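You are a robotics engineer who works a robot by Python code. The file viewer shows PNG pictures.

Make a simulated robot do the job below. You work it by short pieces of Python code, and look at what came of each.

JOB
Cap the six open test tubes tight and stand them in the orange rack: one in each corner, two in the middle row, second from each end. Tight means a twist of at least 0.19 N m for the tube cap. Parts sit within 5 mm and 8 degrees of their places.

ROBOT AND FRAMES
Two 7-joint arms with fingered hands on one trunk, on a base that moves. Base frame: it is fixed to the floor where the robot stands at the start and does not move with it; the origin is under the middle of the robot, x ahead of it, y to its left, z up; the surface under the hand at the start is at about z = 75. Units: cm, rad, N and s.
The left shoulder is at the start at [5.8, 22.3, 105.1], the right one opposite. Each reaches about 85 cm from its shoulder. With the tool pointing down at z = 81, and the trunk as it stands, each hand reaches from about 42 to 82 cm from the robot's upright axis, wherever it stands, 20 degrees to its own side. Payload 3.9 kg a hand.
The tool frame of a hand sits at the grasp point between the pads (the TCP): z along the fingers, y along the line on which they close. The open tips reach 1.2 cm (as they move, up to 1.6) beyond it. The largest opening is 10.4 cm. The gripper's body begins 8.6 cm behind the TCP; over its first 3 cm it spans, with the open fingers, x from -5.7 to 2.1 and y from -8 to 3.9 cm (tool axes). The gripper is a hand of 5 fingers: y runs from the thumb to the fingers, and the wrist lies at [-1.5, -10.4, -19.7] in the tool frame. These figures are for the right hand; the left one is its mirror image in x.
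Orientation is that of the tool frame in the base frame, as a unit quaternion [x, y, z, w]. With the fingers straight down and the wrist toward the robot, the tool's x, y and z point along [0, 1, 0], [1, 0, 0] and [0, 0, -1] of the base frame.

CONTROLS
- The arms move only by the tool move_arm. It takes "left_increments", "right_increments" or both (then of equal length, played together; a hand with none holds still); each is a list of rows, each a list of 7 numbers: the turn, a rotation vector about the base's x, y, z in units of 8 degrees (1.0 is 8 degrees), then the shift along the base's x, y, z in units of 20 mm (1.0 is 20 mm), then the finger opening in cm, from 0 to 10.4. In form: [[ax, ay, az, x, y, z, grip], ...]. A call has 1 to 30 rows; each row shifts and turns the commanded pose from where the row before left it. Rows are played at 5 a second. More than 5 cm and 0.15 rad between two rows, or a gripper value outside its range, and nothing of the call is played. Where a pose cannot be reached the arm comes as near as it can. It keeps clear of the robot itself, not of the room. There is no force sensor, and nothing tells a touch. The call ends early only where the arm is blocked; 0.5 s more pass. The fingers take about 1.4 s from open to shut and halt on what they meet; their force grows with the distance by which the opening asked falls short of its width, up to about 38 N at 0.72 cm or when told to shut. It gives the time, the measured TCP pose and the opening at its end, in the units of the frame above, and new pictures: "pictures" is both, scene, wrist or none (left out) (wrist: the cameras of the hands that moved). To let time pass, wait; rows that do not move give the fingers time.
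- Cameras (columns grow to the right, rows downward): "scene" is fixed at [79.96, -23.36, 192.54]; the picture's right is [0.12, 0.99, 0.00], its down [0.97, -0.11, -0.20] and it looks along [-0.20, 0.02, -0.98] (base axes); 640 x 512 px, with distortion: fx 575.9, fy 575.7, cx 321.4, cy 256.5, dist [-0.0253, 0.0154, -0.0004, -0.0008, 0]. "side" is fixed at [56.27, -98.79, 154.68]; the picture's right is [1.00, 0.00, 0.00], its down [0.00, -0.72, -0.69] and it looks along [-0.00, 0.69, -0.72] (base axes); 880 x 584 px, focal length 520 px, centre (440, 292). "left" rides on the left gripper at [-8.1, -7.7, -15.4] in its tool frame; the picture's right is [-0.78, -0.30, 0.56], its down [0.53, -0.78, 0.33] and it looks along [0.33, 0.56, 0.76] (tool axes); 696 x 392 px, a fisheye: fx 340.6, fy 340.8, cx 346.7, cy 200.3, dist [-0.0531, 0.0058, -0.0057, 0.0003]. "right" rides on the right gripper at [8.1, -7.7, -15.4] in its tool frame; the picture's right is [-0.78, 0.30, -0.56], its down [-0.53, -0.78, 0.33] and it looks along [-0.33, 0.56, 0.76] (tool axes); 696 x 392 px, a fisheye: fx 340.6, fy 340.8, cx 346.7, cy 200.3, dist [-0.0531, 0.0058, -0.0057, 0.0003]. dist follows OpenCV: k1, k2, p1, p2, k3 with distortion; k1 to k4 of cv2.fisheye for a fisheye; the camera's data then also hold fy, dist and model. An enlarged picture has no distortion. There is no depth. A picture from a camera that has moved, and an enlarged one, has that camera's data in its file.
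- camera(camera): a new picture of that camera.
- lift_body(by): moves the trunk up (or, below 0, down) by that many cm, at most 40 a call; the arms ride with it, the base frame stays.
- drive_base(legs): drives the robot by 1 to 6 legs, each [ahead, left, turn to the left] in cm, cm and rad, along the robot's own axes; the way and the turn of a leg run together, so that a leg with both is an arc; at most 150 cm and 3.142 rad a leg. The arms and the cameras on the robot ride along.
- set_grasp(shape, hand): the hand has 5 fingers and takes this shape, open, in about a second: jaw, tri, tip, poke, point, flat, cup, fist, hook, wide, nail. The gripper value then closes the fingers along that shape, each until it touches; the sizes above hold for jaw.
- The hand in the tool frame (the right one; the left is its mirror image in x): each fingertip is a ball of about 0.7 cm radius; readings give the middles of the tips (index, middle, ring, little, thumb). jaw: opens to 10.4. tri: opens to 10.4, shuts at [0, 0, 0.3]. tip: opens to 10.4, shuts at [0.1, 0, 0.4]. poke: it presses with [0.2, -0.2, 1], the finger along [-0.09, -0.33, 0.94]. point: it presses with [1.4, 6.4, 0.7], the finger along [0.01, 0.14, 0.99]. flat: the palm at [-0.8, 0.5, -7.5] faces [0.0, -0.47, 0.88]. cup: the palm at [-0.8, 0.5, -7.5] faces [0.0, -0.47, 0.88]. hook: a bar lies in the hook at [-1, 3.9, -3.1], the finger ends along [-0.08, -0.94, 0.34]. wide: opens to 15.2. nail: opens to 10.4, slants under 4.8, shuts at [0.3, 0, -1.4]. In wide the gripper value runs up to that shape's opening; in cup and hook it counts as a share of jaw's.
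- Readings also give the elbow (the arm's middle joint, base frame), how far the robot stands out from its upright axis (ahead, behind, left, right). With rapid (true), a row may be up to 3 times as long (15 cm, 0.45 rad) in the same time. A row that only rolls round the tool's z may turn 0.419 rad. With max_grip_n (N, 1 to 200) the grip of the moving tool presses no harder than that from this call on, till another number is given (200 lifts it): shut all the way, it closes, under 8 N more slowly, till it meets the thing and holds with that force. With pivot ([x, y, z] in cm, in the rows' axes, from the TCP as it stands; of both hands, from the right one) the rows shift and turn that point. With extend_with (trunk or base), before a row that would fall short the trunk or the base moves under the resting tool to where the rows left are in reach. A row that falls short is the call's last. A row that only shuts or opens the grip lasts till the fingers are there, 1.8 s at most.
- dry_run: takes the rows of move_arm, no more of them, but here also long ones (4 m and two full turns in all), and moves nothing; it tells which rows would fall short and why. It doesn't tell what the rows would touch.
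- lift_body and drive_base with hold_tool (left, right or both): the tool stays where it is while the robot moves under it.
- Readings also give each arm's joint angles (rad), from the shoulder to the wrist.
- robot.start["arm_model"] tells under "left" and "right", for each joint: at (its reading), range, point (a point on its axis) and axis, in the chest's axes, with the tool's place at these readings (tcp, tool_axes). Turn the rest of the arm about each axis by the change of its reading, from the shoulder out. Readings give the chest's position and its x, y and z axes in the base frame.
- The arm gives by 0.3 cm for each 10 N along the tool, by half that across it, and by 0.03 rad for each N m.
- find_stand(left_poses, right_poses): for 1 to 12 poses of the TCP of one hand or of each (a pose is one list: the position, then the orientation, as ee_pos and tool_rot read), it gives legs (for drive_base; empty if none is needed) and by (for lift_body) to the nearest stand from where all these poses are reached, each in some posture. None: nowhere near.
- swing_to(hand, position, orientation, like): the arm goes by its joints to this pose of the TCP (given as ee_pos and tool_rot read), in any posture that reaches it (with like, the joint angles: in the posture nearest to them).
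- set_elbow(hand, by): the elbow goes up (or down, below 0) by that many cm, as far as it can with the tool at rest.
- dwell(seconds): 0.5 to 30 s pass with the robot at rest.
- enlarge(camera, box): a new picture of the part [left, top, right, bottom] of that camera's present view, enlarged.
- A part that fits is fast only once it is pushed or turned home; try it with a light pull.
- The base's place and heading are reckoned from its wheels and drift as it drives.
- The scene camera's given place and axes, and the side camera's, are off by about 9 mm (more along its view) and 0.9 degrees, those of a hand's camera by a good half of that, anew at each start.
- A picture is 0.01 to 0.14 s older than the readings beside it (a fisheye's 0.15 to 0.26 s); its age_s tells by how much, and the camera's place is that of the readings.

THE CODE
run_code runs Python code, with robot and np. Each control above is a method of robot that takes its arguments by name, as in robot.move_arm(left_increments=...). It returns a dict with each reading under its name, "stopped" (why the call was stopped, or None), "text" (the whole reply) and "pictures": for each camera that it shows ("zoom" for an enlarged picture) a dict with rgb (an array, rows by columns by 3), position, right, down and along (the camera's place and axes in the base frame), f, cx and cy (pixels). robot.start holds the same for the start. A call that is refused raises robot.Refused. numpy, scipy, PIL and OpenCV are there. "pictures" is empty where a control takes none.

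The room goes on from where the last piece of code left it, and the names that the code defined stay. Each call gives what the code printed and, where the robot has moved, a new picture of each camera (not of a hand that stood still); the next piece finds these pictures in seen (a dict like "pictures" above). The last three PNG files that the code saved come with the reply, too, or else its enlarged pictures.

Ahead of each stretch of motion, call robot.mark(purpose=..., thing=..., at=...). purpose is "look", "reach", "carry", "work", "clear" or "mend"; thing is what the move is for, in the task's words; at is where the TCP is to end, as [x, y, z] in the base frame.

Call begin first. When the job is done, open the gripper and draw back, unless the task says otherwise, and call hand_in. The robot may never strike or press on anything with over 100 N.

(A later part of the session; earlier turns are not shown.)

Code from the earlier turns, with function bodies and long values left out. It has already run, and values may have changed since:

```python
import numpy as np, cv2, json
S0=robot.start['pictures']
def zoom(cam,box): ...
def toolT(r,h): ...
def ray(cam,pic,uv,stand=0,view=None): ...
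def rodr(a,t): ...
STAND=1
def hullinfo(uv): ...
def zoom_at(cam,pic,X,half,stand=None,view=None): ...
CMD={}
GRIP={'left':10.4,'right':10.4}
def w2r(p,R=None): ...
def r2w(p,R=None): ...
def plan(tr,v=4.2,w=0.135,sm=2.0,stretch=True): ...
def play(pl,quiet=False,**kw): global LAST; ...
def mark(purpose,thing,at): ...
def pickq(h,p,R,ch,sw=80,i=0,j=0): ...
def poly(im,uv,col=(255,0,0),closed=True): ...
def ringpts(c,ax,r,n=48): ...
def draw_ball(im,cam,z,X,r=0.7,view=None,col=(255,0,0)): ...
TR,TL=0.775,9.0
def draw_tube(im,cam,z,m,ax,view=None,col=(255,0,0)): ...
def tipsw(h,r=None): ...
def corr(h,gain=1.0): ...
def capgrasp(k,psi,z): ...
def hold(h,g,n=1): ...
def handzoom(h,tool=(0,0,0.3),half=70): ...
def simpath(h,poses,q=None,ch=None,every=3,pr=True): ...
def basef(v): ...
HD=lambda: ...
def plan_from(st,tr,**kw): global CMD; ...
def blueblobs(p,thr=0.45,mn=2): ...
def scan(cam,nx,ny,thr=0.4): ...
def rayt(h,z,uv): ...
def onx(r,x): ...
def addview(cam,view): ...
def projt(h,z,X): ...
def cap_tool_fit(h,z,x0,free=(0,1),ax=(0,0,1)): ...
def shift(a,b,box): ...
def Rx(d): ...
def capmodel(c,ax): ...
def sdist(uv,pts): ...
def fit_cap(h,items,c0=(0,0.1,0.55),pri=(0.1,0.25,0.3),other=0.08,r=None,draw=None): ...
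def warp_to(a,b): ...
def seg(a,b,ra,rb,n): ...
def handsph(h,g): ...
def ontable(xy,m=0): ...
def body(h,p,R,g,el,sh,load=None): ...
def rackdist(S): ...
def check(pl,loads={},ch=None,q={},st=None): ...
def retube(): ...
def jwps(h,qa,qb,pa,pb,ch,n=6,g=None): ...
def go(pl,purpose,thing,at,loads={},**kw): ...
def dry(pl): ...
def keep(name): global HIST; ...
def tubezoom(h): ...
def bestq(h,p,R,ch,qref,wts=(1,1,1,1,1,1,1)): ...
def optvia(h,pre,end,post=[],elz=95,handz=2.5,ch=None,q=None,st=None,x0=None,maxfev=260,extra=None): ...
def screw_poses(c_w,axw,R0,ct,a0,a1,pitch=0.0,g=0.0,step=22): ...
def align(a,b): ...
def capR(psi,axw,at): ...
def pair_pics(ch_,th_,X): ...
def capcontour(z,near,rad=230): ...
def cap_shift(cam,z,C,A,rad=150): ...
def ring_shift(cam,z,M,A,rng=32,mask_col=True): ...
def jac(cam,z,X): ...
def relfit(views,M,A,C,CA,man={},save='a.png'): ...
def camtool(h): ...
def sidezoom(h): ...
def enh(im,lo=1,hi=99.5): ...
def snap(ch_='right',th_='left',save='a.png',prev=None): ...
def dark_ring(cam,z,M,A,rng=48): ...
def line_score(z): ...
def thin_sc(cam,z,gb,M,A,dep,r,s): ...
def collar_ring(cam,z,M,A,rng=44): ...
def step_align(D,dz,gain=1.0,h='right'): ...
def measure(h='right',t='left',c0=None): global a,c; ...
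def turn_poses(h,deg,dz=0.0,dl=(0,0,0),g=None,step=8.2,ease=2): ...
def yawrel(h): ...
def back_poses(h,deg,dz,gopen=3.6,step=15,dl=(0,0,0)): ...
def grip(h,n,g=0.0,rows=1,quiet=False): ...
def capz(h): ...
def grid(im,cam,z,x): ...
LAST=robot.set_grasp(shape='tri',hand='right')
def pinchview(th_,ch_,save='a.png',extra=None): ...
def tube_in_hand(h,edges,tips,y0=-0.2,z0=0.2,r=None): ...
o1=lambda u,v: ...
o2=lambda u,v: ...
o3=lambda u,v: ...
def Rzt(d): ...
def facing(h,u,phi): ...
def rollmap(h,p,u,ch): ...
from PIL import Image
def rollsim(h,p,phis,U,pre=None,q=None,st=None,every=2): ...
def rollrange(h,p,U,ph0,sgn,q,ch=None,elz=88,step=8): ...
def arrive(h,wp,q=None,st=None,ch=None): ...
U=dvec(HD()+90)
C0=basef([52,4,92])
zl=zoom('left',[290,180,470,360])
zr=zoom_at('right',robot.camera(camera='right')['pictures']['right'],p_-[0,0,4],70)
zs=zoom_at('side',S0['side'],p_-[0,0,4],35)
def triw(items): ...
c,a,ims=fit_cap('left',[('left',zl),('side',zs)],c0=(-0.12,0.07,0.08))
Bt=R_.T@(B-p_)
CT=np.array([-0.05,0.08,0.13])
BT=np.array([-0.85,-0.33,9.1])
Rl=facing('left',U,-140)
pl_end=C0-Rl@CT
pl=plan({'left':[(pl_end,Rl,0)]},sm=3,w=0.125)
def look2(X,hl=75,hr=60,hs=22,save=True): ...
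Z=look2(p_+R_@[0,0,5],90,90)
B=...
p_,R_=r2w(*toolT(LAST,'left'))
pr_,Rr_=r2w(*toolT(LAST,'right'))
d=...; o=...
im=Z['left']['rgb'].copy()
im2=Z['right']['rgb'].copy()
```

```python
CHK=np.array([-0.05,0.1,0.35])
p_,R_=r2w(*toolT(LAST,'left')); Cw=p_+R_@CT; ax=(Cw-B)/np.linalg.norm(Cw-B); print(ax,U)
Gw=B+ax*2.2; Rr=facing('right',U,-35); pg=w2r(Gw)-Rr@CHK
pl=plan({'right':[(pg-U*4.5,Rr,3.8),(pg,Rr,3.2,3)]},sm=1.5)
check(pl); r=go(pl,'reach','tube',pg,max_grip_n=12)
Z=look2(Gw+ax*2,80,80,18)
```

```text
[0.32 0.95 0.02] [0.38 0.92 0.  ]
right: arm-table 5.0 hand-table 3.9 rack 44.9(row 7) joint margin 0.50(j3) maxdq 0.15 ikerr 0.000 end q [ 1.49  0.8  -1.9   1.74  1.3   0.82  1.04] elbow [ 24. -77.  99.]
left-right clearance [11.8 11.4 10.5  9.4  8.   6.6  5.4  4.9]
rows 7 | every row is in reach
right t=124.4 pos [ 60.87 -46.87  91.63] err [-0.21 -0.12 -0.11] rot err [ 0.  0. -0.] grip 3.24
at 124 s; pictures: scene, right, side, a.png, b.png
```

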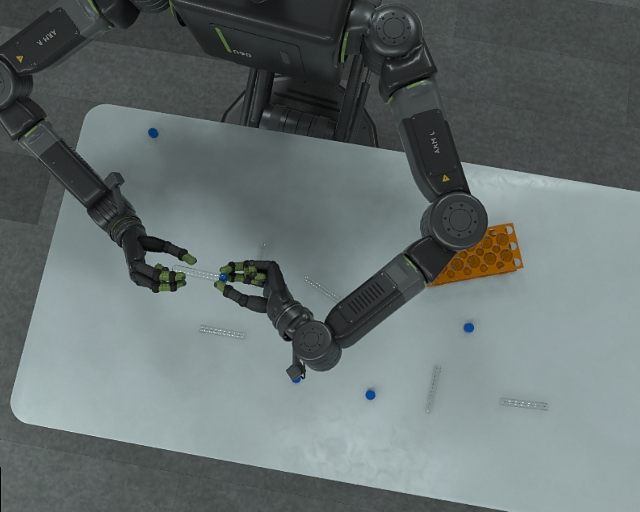

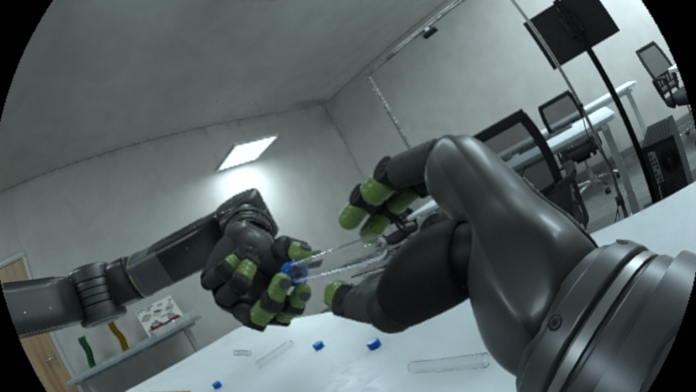

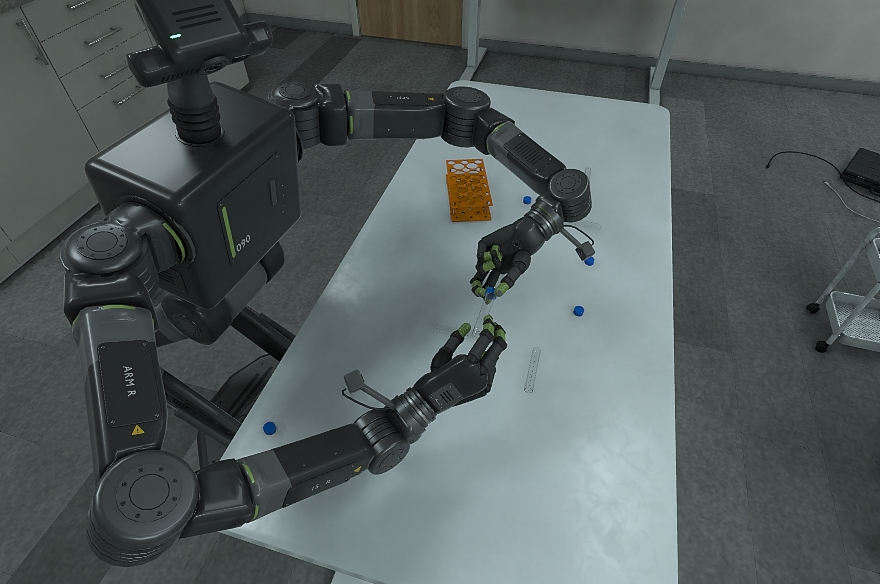

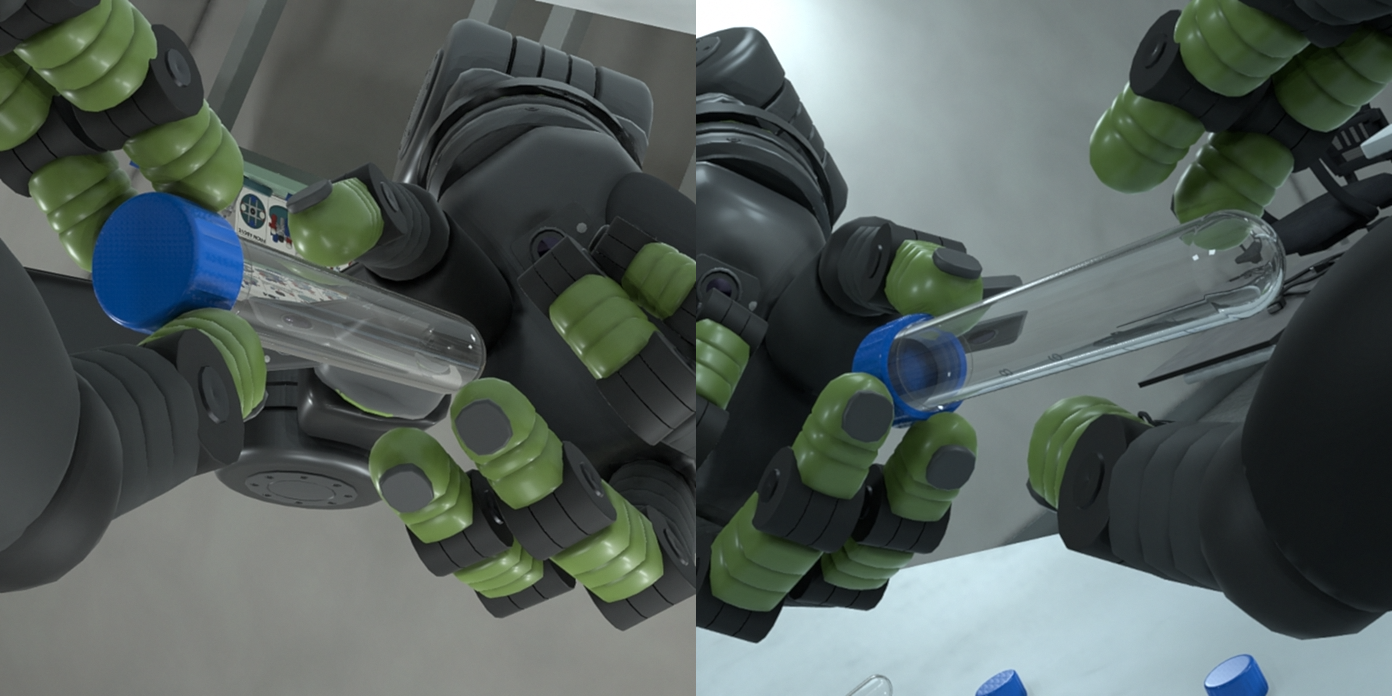

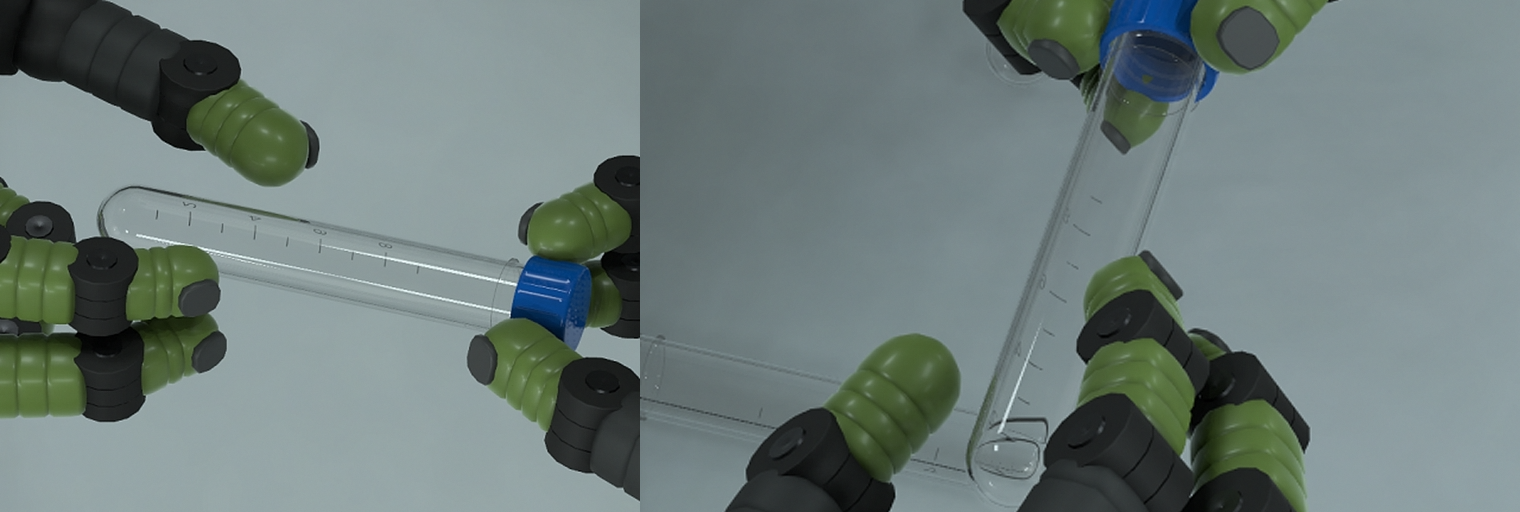

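```python
mark('reach','tube',CMD['right'][0]); r=grip('right',12)
def tips(): 
    for h in('left','right'): print(h,'w %.2f'%LAST[h+'_grip_width'],np.array(LAST[h+'_fingertips'])[[0,1,4]].tolist())
tips(); Z=look2(Gw+ax*2,80,80,18)
```

```text
right t=126.0 pos [ 60.88 -46.87  91.64] err [-0.2  -0.12 -0.1 ] rot err [ 0.  0. -0.] grip 0.81
left w 1.52 [[-0.87, 1.23, 0.46], [0.92, 1.18, 0.48], [0.01, -1.59, 0.19]]
right w 0.81 [[0.88, 1.16, 0.3], [-0.94, 1.09, 0.37], [0.05, -1.24, 0.3]]
at 126 s; pictures: scene, right, side, a.png, b.png
```

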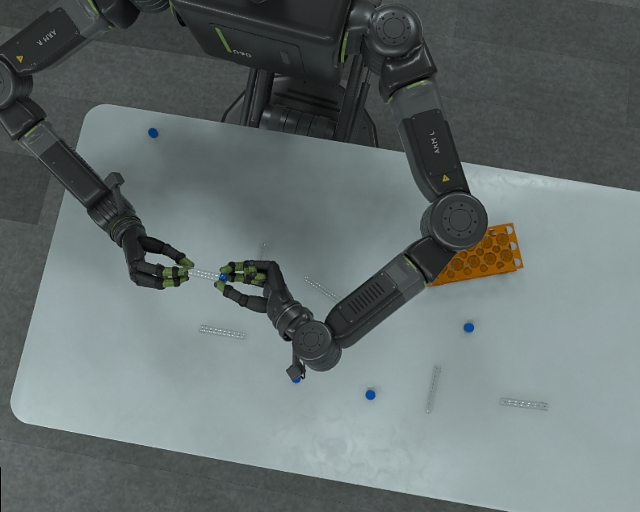

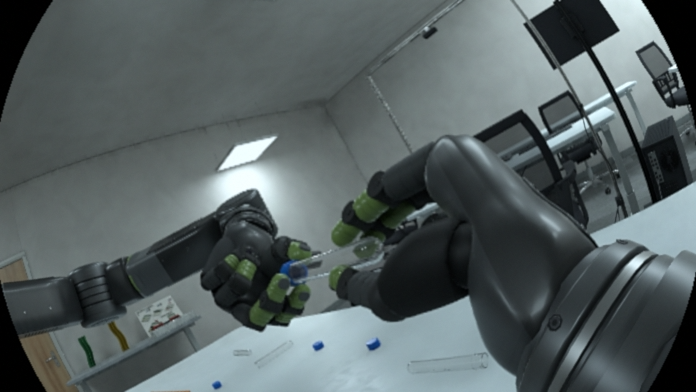

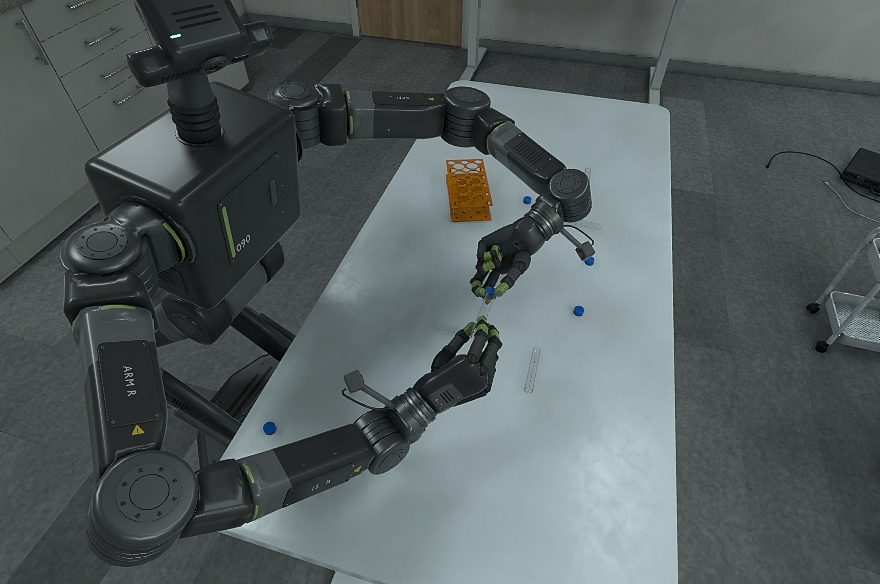

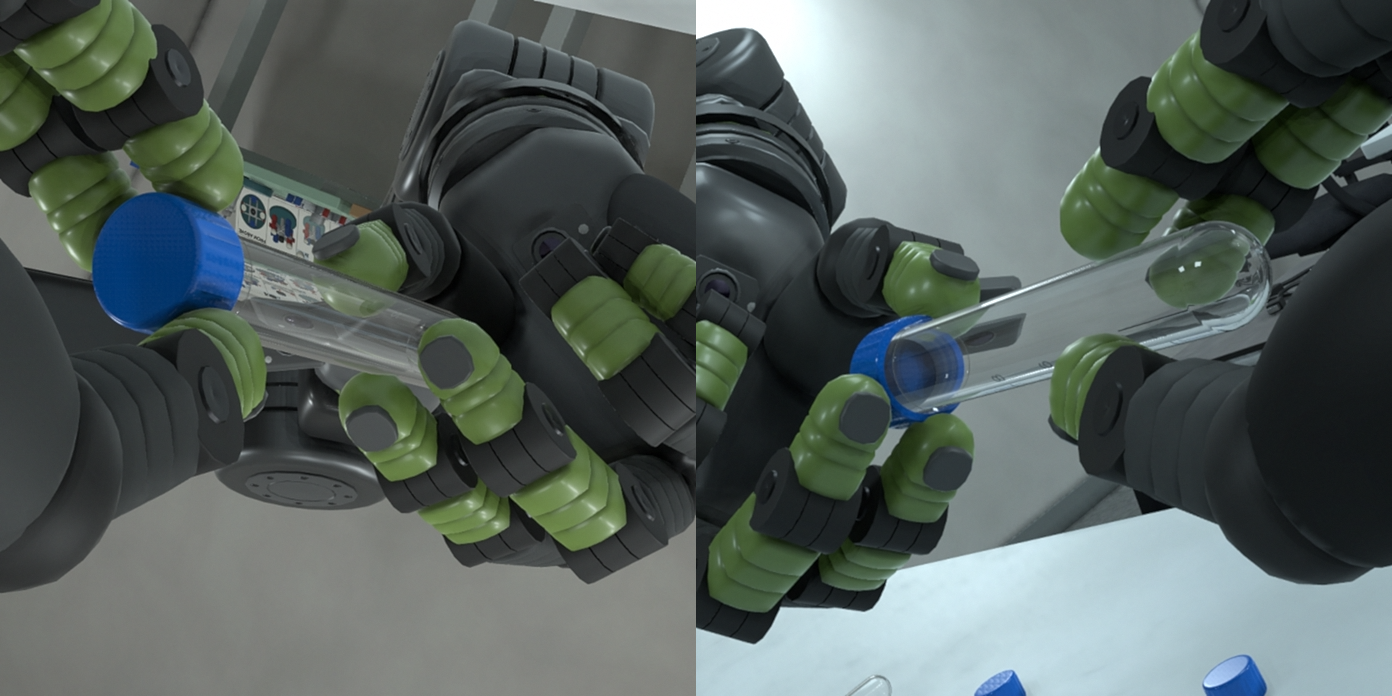

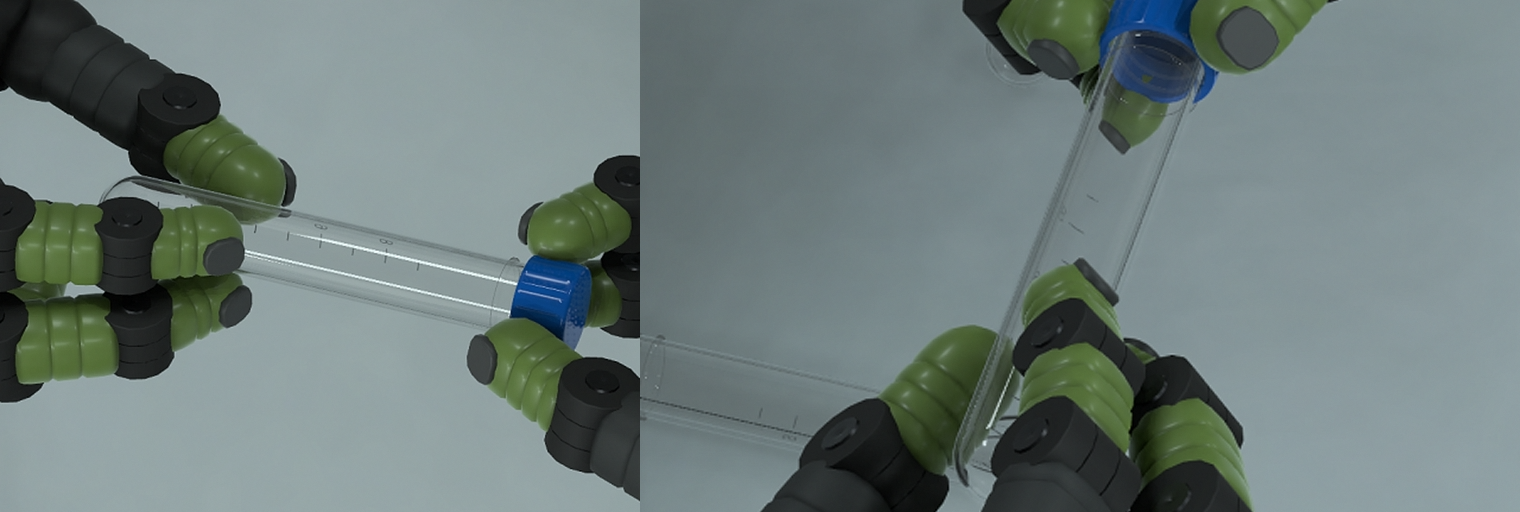

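```python
PITCH=0.27
def axis_now(CH='left',TH='right'):
    c=CMD[CH][0]+CMD[CH][1]@CT; g=CMD[TH][0]+CMD[TH][1]@CHK; a=(c-g)/np.linalg.norm(c-g); return c,g,a
def twist(dc,dt,CH='left',TH='right',step=7.5,pitch=None,ease=2):
    c,g,a=axis_now(CH,TH); pitch=PITCH if pitch is None else pitch
    n=int(np.ceil(max(abs(dc),abs(dt))/step))+ease; v=np.minimum(np.minimum(np.arange(1,n+1),np.arange(n,0,-1))/(ease+1),1); s=np.r_[0,np.cumsum(v)/v.sum()]; pl={CH:[],TH:[]}
    for t in s:
        for h,ang,adv in((CH,-dc*t,-pitch*(dc+dt)/360*t),(TH,dt*t,0)):
            Q=rodr(a,np.radians(ang)); pl[h].append((c+Q@(CMD[h][0]-c)+a*adv,Q@CMD[h][1],GRIP[h]))
    return pl
def phis():
    o=[]
    for h in('left','right'): M=facing(h,U,0).T@CMD[h][1]; o.append(round(np.degrees(np.arctan2(M[1,0],M[0,0]))))
    return o
def watch(CH='left',TH='right',prev=None):
    p_,R_=r2w(*toolT(LAST,CH)); X=p_+R_@[0,0,2.2]
    o={'c':zoom(CH,[296,195,416,315] if CH=='left' else [280,195,400,315]),'t':zoom(TH,[268,205,398,335] if TH=='right' else [298,205,428,335]),
       'scene':zoom_at('scene',S0['scene'],X,22),'side':zoom_at('side',S0['side'],X,22)}
    im=np.hstack([o['c']['rgb'],enh(o['t']['rgb'])]); im2=np.hstack([enh(o['scene']['rgb']),enh(o['side']['rgb'][36:548,120:760])])
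    Image.fromarray(im).save('a.png'); Image.fromarray(im2).save('b.png'); tips(); print('phi',phis()); return o
W0=watch(); import shutil; shutil.copy('a.png','a0.png'); shutil.copy('b.png','b0.png')
pl=twist(65,25); check(pl)
r=go(pl,'work','cap',pl['left'][-1][0],max_grip_n=12)
W1=watch()
Image.fromarray(np.vstack([np.array(Image.open('a0.png')),np.array(Image.open('a.png'))])).save('a.png')
Image.fromarray(np.vstack([np.array(Image.open('b0.png')),np.array(Image.open('b.png'))])).save('b.png')
import os; os.remove('a0.png'); os.remove('b0.png')
```

```text
left w 1.52 [[-0.87, 1.23, 0.46], [0.92, 1.18, 0.48], [0.01, -1.59, 0.19]]
right w 0.81 [[0.88, 1.16, 0.3], [-0.94, 1.09, 0.37], [0.05, -1.24, 0.3]]
phi [-140, -35]
left: arm-table 19.5 hand-table 12.1 rack 14.6(row 0) joint margin 0.23(j5) maxdq 0.08 ikerr 0.000 end q [ 1.62  0.89 -1.48  1.81  1.99 -0.81  2.15] elbow [ 58.   8. 103.]
right: arm-table 5.0 hand-table 3.9 rack 45.3(row 0) joint margin 0.62(j4) maxdq 0.04 ikerr 0.000 end q [ 1.57  0.88 -1.9   1.89  1.58  0.5   1.17] elbow [ 22. -78. 101.]
left-right clearance [4.9 4.8 4.8 4.8 4.8 4.8 4.8 4.8 4.8 4.8 4.8 4.8]
rows 11 | every row is in reach
left t=128.6 pos [ 63.63 -40.03  92.07] err [0.06 0.15 0.  ] rot err [0. 0. 0.] grip 1.24
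right t=128.6 pos [ 60.86 -46.8   91.82] err [-0.23 -0.04  0.02] rot err [-0.  0.  0.] grip 0.67
left w 1.24 [[-0.99, 1.1, 0.44], [0.88, 1.13, 0.48], [-0.02, -1.47, 0.16]]
right w 0.67 [[0.88, 1.16, 0.3], [-0.93, 0.98, 0.44], [0.05, -1.24, 0.3]]
phi [-75, -10]
at 129 s; pictures: scene, right, left, side, a.png, b.png
```

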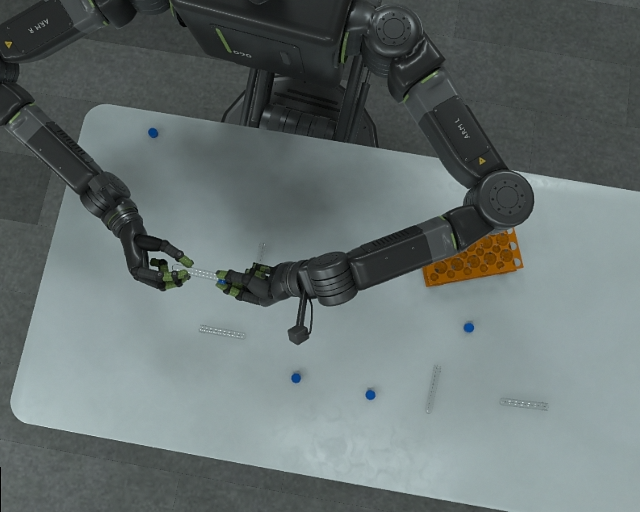

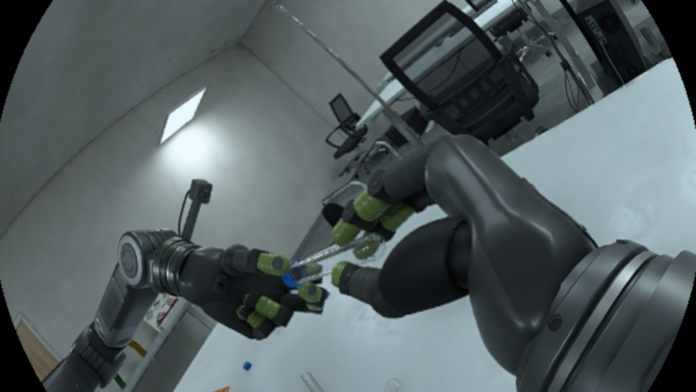

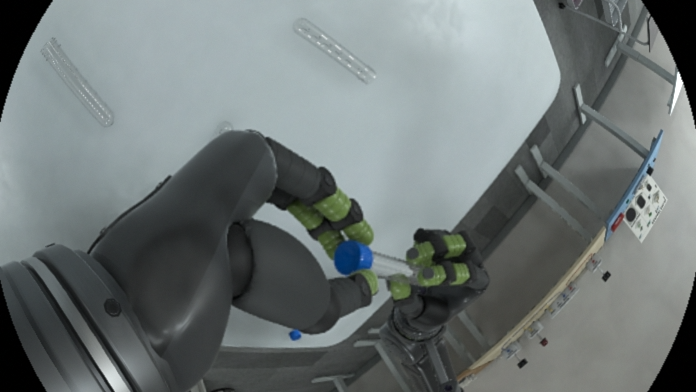

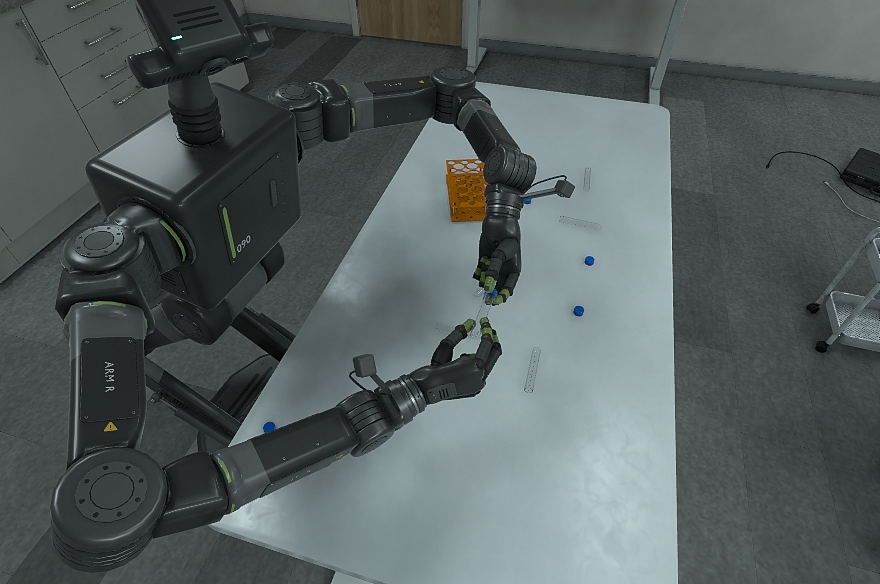

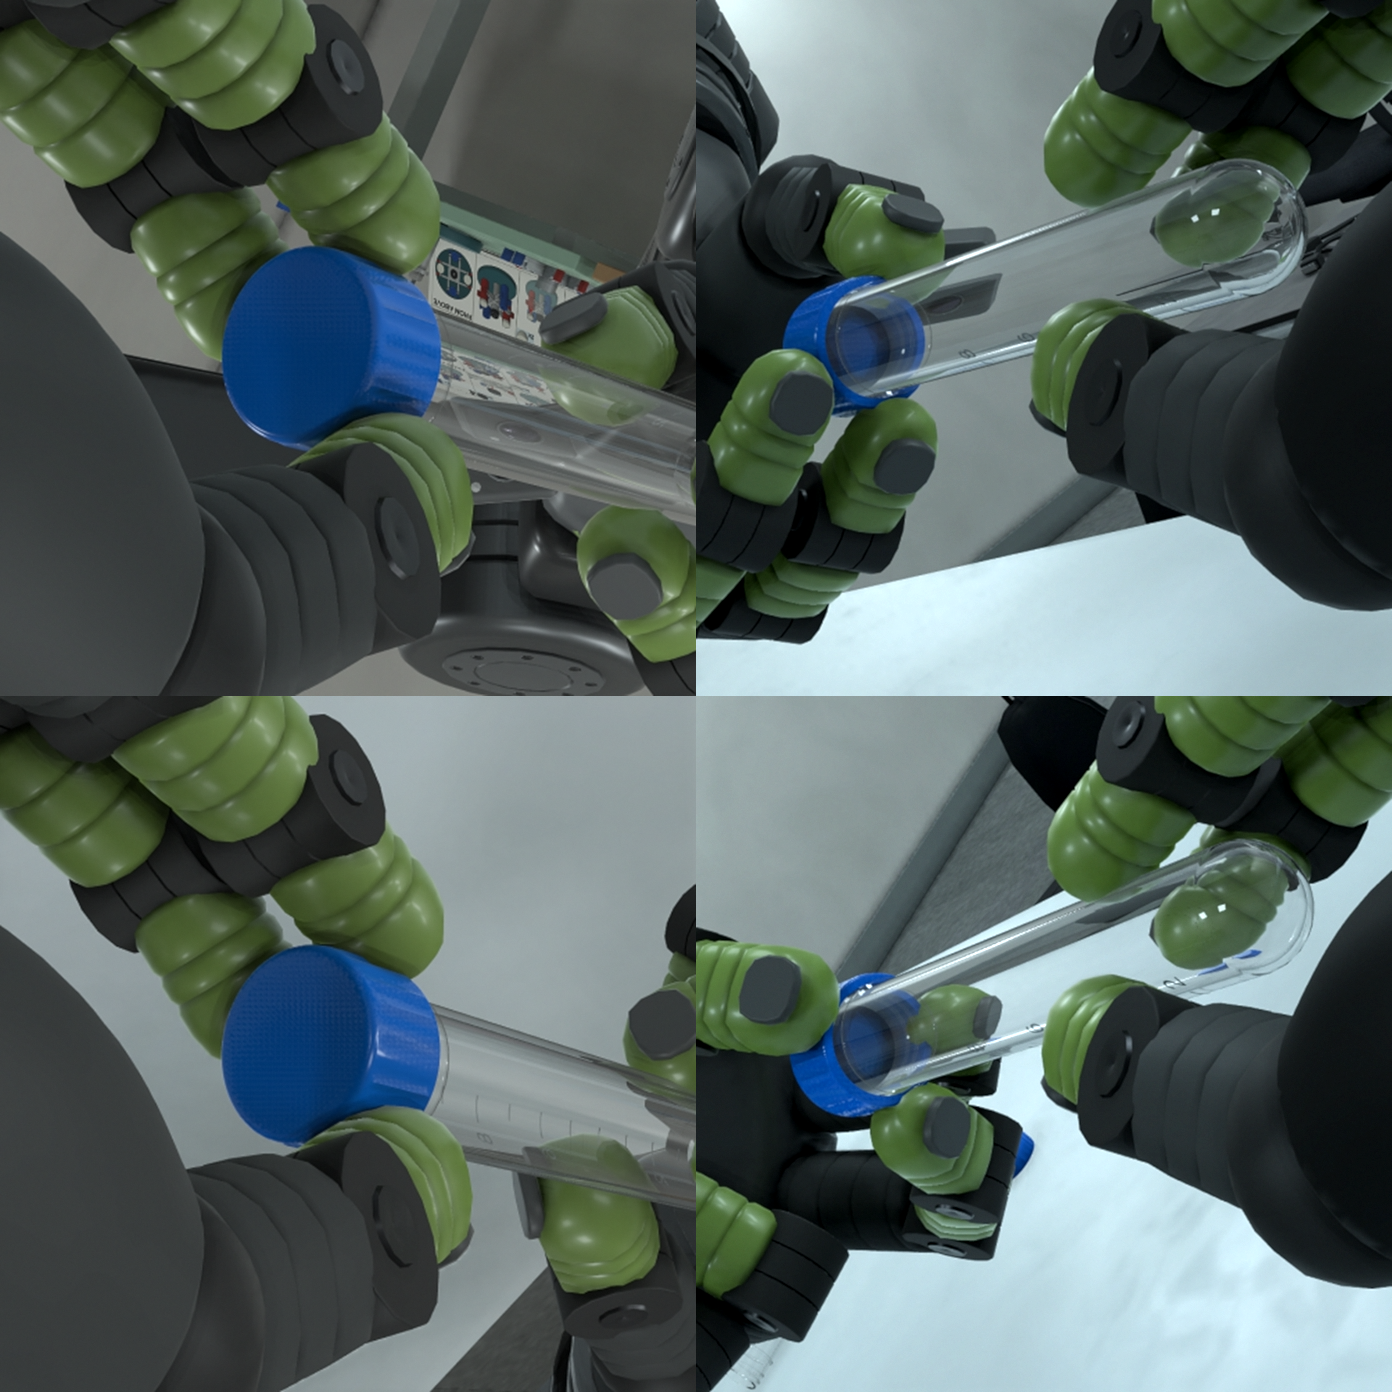

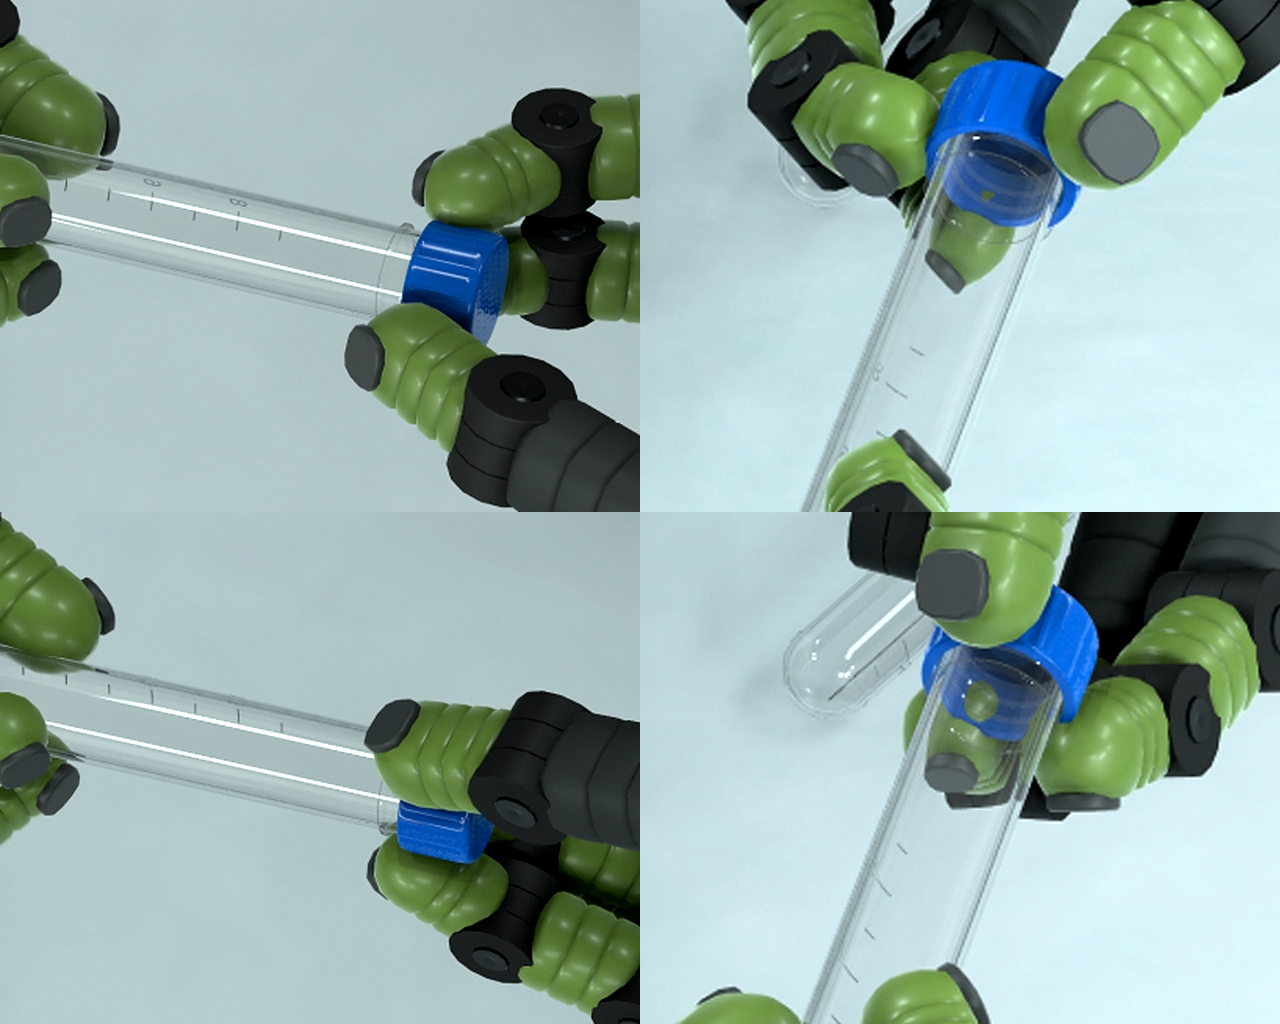

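```python
def pair(Wa,Wb):
    r1=np.hstack([Wa['c']['rgb'][150:560,150:650],Wb['c']['rgb'][150:560,150:650]]); r2=np.hstack([enh(Wa['t']['rgb'])[100:510,130:630],enh(Wb['t']['rgb'])[100:510,130:630]])
    r3=np.hstack([enh(Wa['scene']['rgb'])[100:400,70:570],enh(Wb['scene']['rgb'])[100:400,70:570]])
    Image.fromarray(np.vstack([r1,r2,r3])).save('a.png')
    if os.path.exists('b.png'): os.remove('b.png')
pl=twist(65,25); check(pl)
mark('work','cap',pl['left'][-1][0]); r=play(pl,max_grip_n=12)
W2=watch(); pair(W1,W2)
```

```text
left: arm-table 12.8 hand-table 11.4 rack 8.2(row 11) joint margin 0.46(j4) maxdq 0.21 ikerr 0.000 end q [ 1.17  0.97 -1.24  2.05  0.59 -0.22  2.3 ] elbow [54. 11. 95.]
right: arm-table 9.2 hand-table 8.1 rack 45.4(row 0) joint margin 0.55(j4) maxdq 0.04 ikerr 0.000 end q [ 1.73  0.91 -1.94  1.96  1.93  0.21  1.28] elbow [ 21. -78. 104.]
left-right clearance [4.8 4.8 4.7 4.7 4.7 4.8 4.7 4.7 4.6 4.6 4.6 4.6]
left t=132.1 pos [ 63.46 -40.1   91.68] err [-0.07  0.13 -0.29] rot err [-0.  0. -0.] grip 1.23
right t=132.1 pos [ 60.94 -46.98  91.73] err [-0.18 -0.21 -0.11] rot err [ 0.  0. -0.] grip 0.91
left w 1.23 [[-0.99, 1.1, 0.44], [0.88, 1.13, 0.48], [-0.02, -1.47, 0.16]]
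right w 0.91 [[0.86, 0.97, 0.32], [-0.93, 0.98, 0.44], [0.05, -1.24, 0.3]]
phi [-10, 15]
at 132 s; pictures: scene, right, left, side, a.png
```

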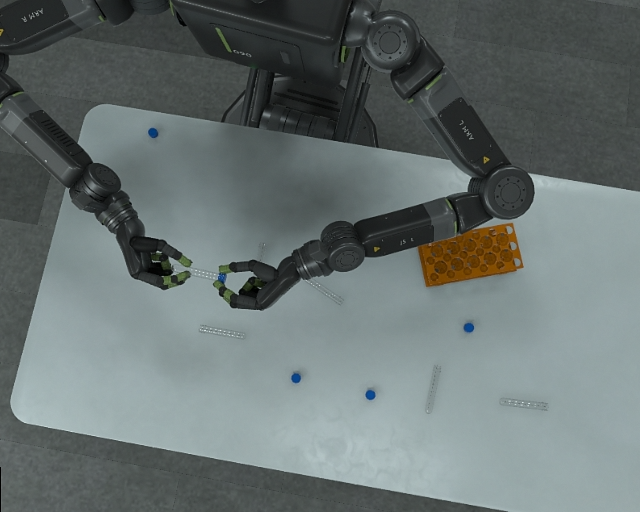

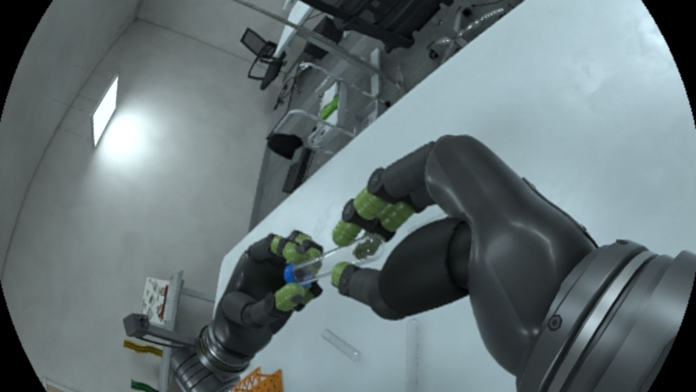

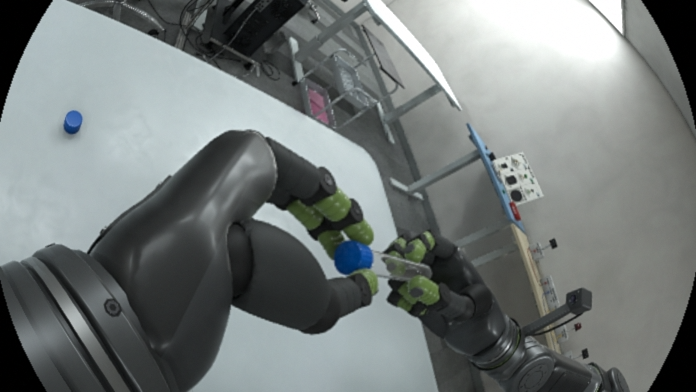

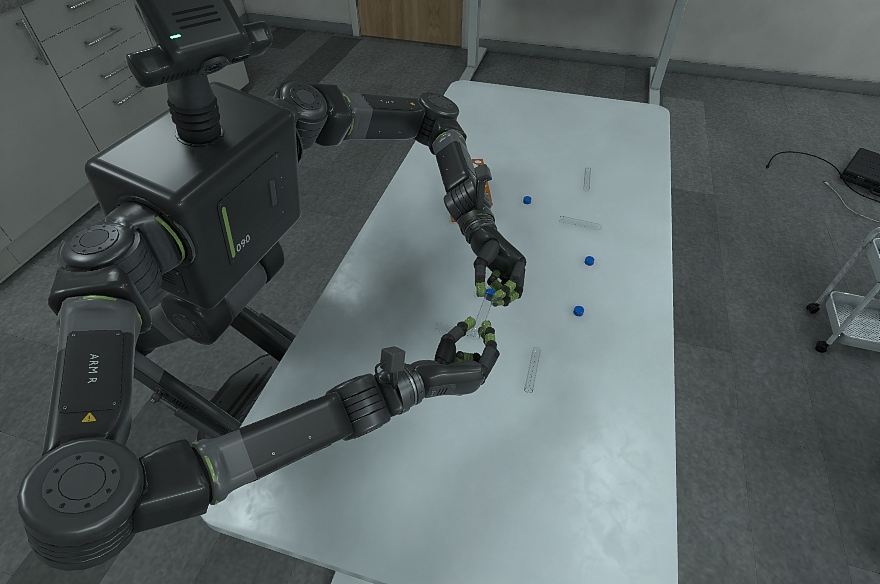

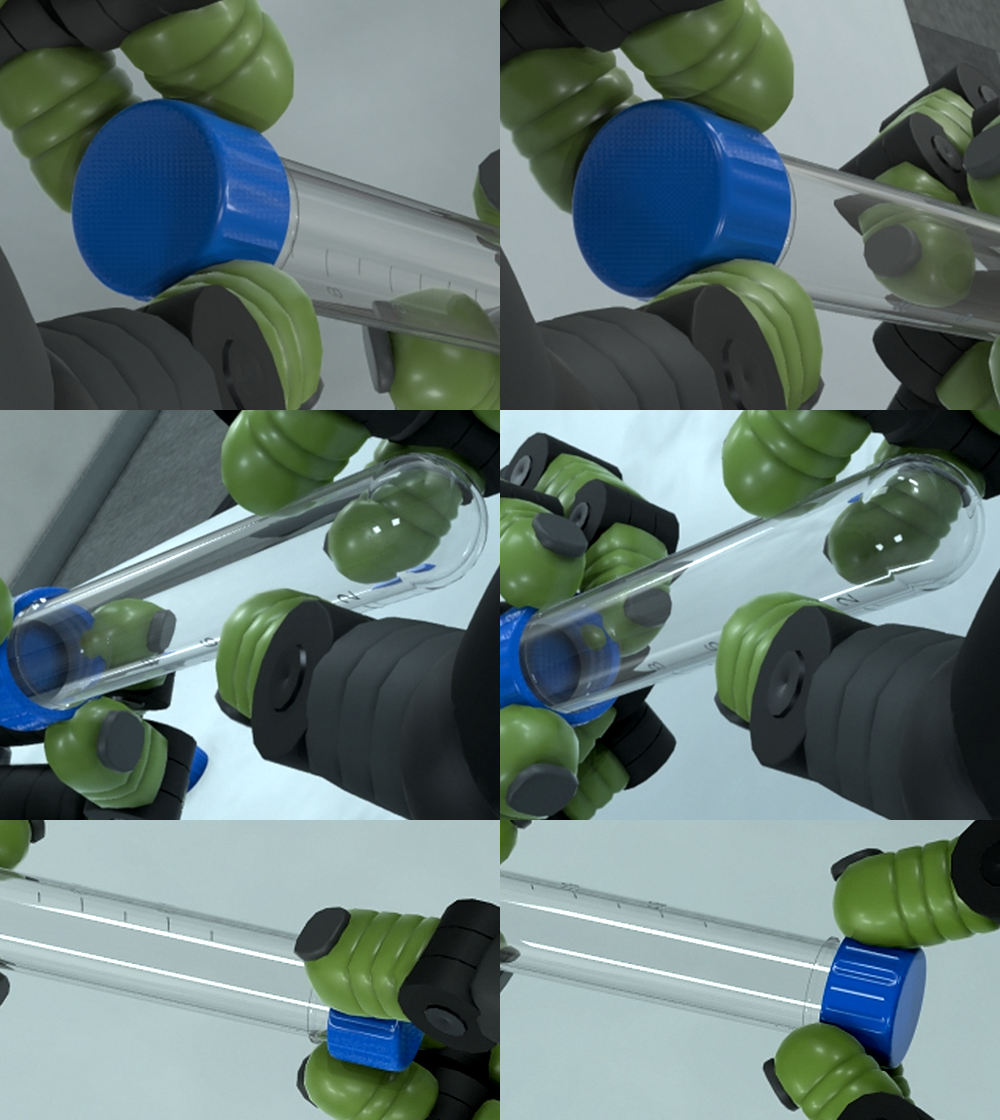

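```python
def windback(dc,dt,CH='left',TH='right',gopen=3.5,dz=0.0):
    pl=twist(-dc,-dt,CH,TH,step=8.3,pitch=0,ease=1); c,g,a=axis_now(CH,TH); n=len(pl[CH])-1
    pl[CH]=[pl[CH][0],(pl[CH][0][0],pl[CH][0][1],gopen)]+[(p+a*dz*(i+1)/n,R,gopen) for i,(p,R,_) in enumerate(pl[CH][1:])]
    pl[TH]=[pl[TH][0]]+pl[TH]; return pl
pl=windback(130,50); check(pl); print(dry(pl)['text'][:100])
mark('work','cap',pl['left'][-1][0]); r=play(pl,max_grip_n=12)
W3=watch(); pair(W0,W3)
```

```text
left: arm-table 12.8 hand-table 11.3 rack 8.2(row 0) joint margin 0.19(j5) maxdq 0.24 ikerr 0.000 end q [ 1.63  0.64 -1.54  1.26  2.67 -1.45  2.53] elbow [ 60.  -0. 102.]
right: arm-table 5.0 hand-table 3.9 rack 45.3(row 18) joint margin 0.55(j4) maxdq 0.05 ikerr 0.000 end q [ 1.46  0.81 -1.86  1.74  1.29  0.79  1.05] elbow [ 24. -77.  98.]
left-right clearance [4.6 4.7 4.7 4.8 4.8 4.8 4.8 4.8 4.8 4.8 4.9 4.9 4.8 4.8 4.8 4.7 4.8 4.8 4.8]
rows 18 | every row is in reach
every row is in reach
left fingertips at the last pose, as now bent (base frame): [[63.2, -40.4, 90.
left t=137.3 pos [ 63.49 -40.19  91.97] err [-0.15  0.09 -0.11] rot err [ 0.  0. -0.] grip 3.54
right t=137.3 pos [ 61.01 -46.96  91.59] err [-0.07 -0.21 -0.15] rot err [0.   0.01 0.  ] grip 0.79
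left w 3.54 [[-0.97, 2.55, 0.38], [0.76, 2.48, 0.42], [0.01, -2.53, 0.28]]
right w 0.79 [[0.87, 1.13, 0.34], [-0.82, 0.99, 0.41], [0.05, -1.24, 0.3]]
phi [-140, -35]
at 137 s; pictures: scene, right, left, side, a.png
```

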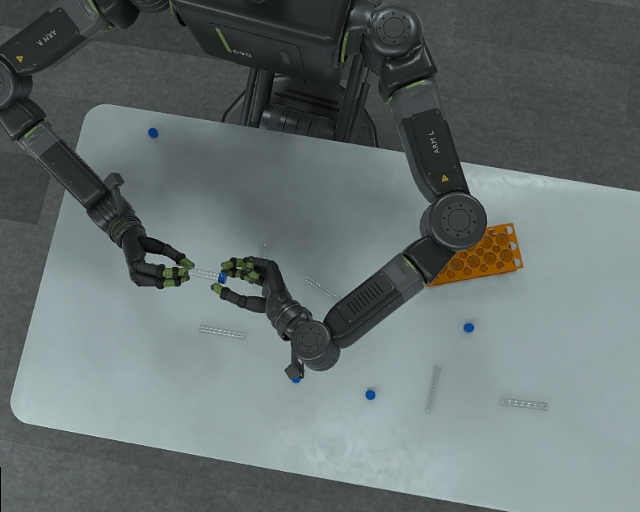

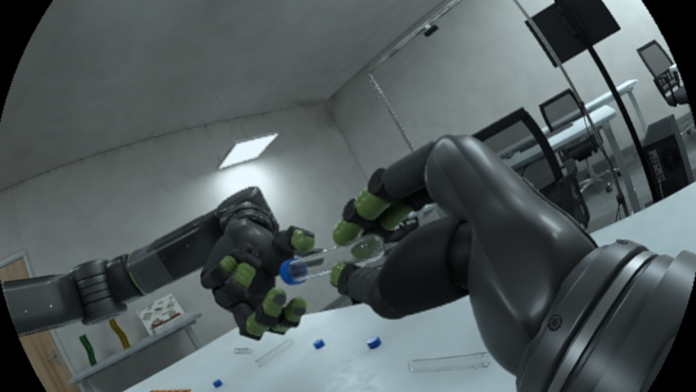

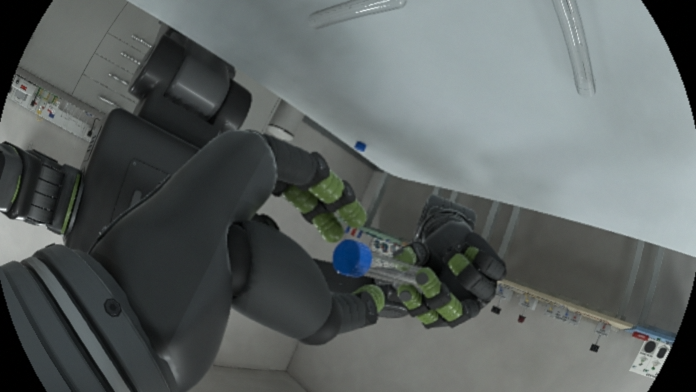

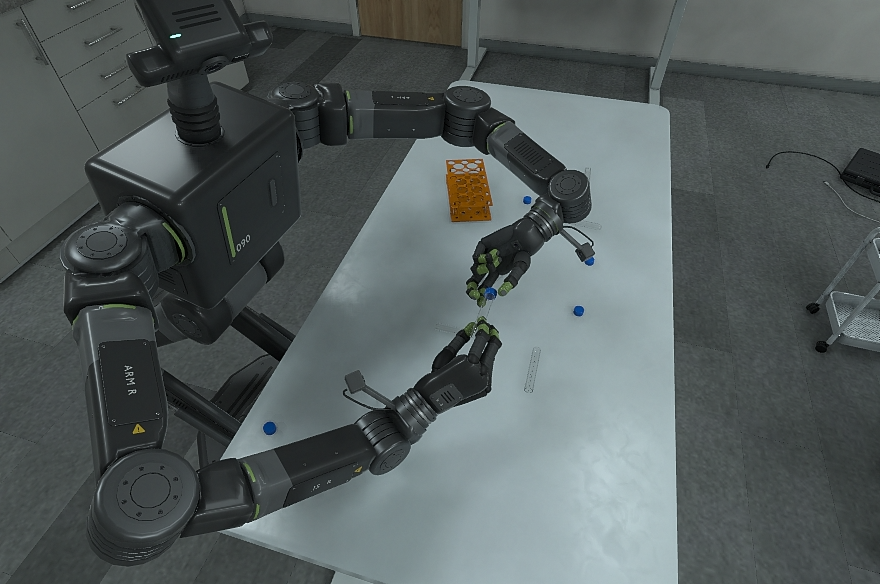

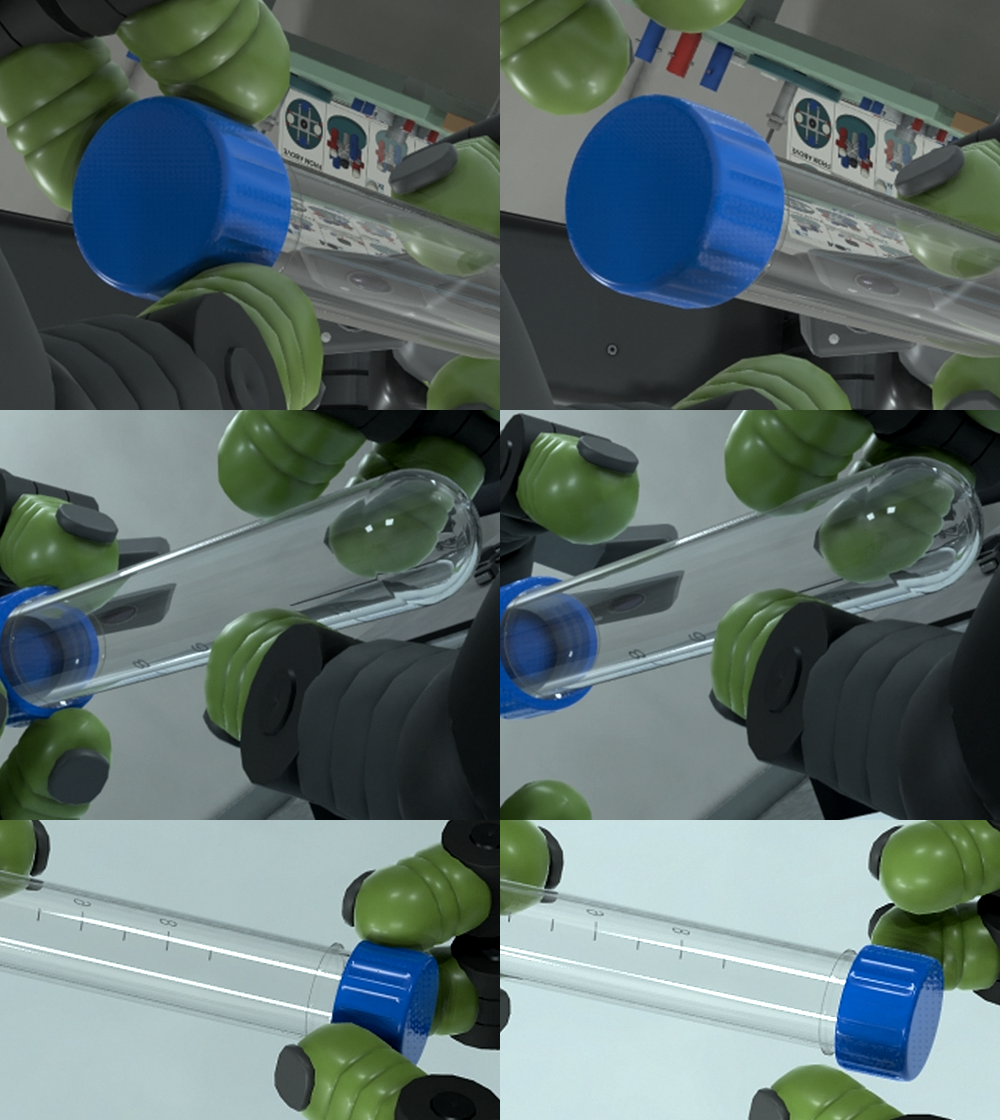

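```python
def closeboth(n):
    return play({h:[(*CMD[h],GRIP[h]),(*CMD[h],0.0)] for h in('left','right')},max_grip_n=n,quiet=True)
mark('work','cap',CMD['left'][0]); closeboth(20); tips()
W4=watch()
assert LAST['left_grip_width']>0.9 and LAST['right_grip_width']>0.4
pl=twist(65,25); mark('work','cap',pl['left'][-1][0]); r=play(pl,max_grip_n=20)
W5=watch(); pair(W4,W5)
```

```text
left w 1.03 [[-0.86, 1.06, 0.51], [0.88, 1.04, 0.37], [0.01, -1.58, 0.26]]
right w 0.72 [[0.9, 0.94, 0.42], [-0.88, 1.03, 0.44], [0.05, -1.07, 0.25]]
left w 1.03 [[-0.86, 1.06, 0.51], [0.88, 1.04, 0.37], [0.01, -1.58, 0.26]]
right w 0.72 [[0.9, 0.94, 0.42], [-0.88, 1.03, 0.44], [0.05, -1.07, 0.25]]
phi [-140, -35]
left t=141.6 pos [ 63.37 -40.21  92.  ] err [-0.16  0.1  -0.06] rot err [0.   0.01 0.  ] grip 0.72
right t=141.6 pos [ 61.06 -46.86  91.69] err [-0.03 -0.1  -0.11] rot err [ 0.    0.   -0.01] grip 0.48
left w 0.72 [[-1.05, 0.98, 0.39], [0.94, 0.9, 0.42], [0.19, -1.5, 0.32]]
right w 0.48 [[0.86, 0.56, 0.24], [-0.54, 1.48, 0.57], [-0.71, -0.77, 0.01]]
phi [-75, -10]
at 142 s; pictures: scene, right, left, side, a.png
```

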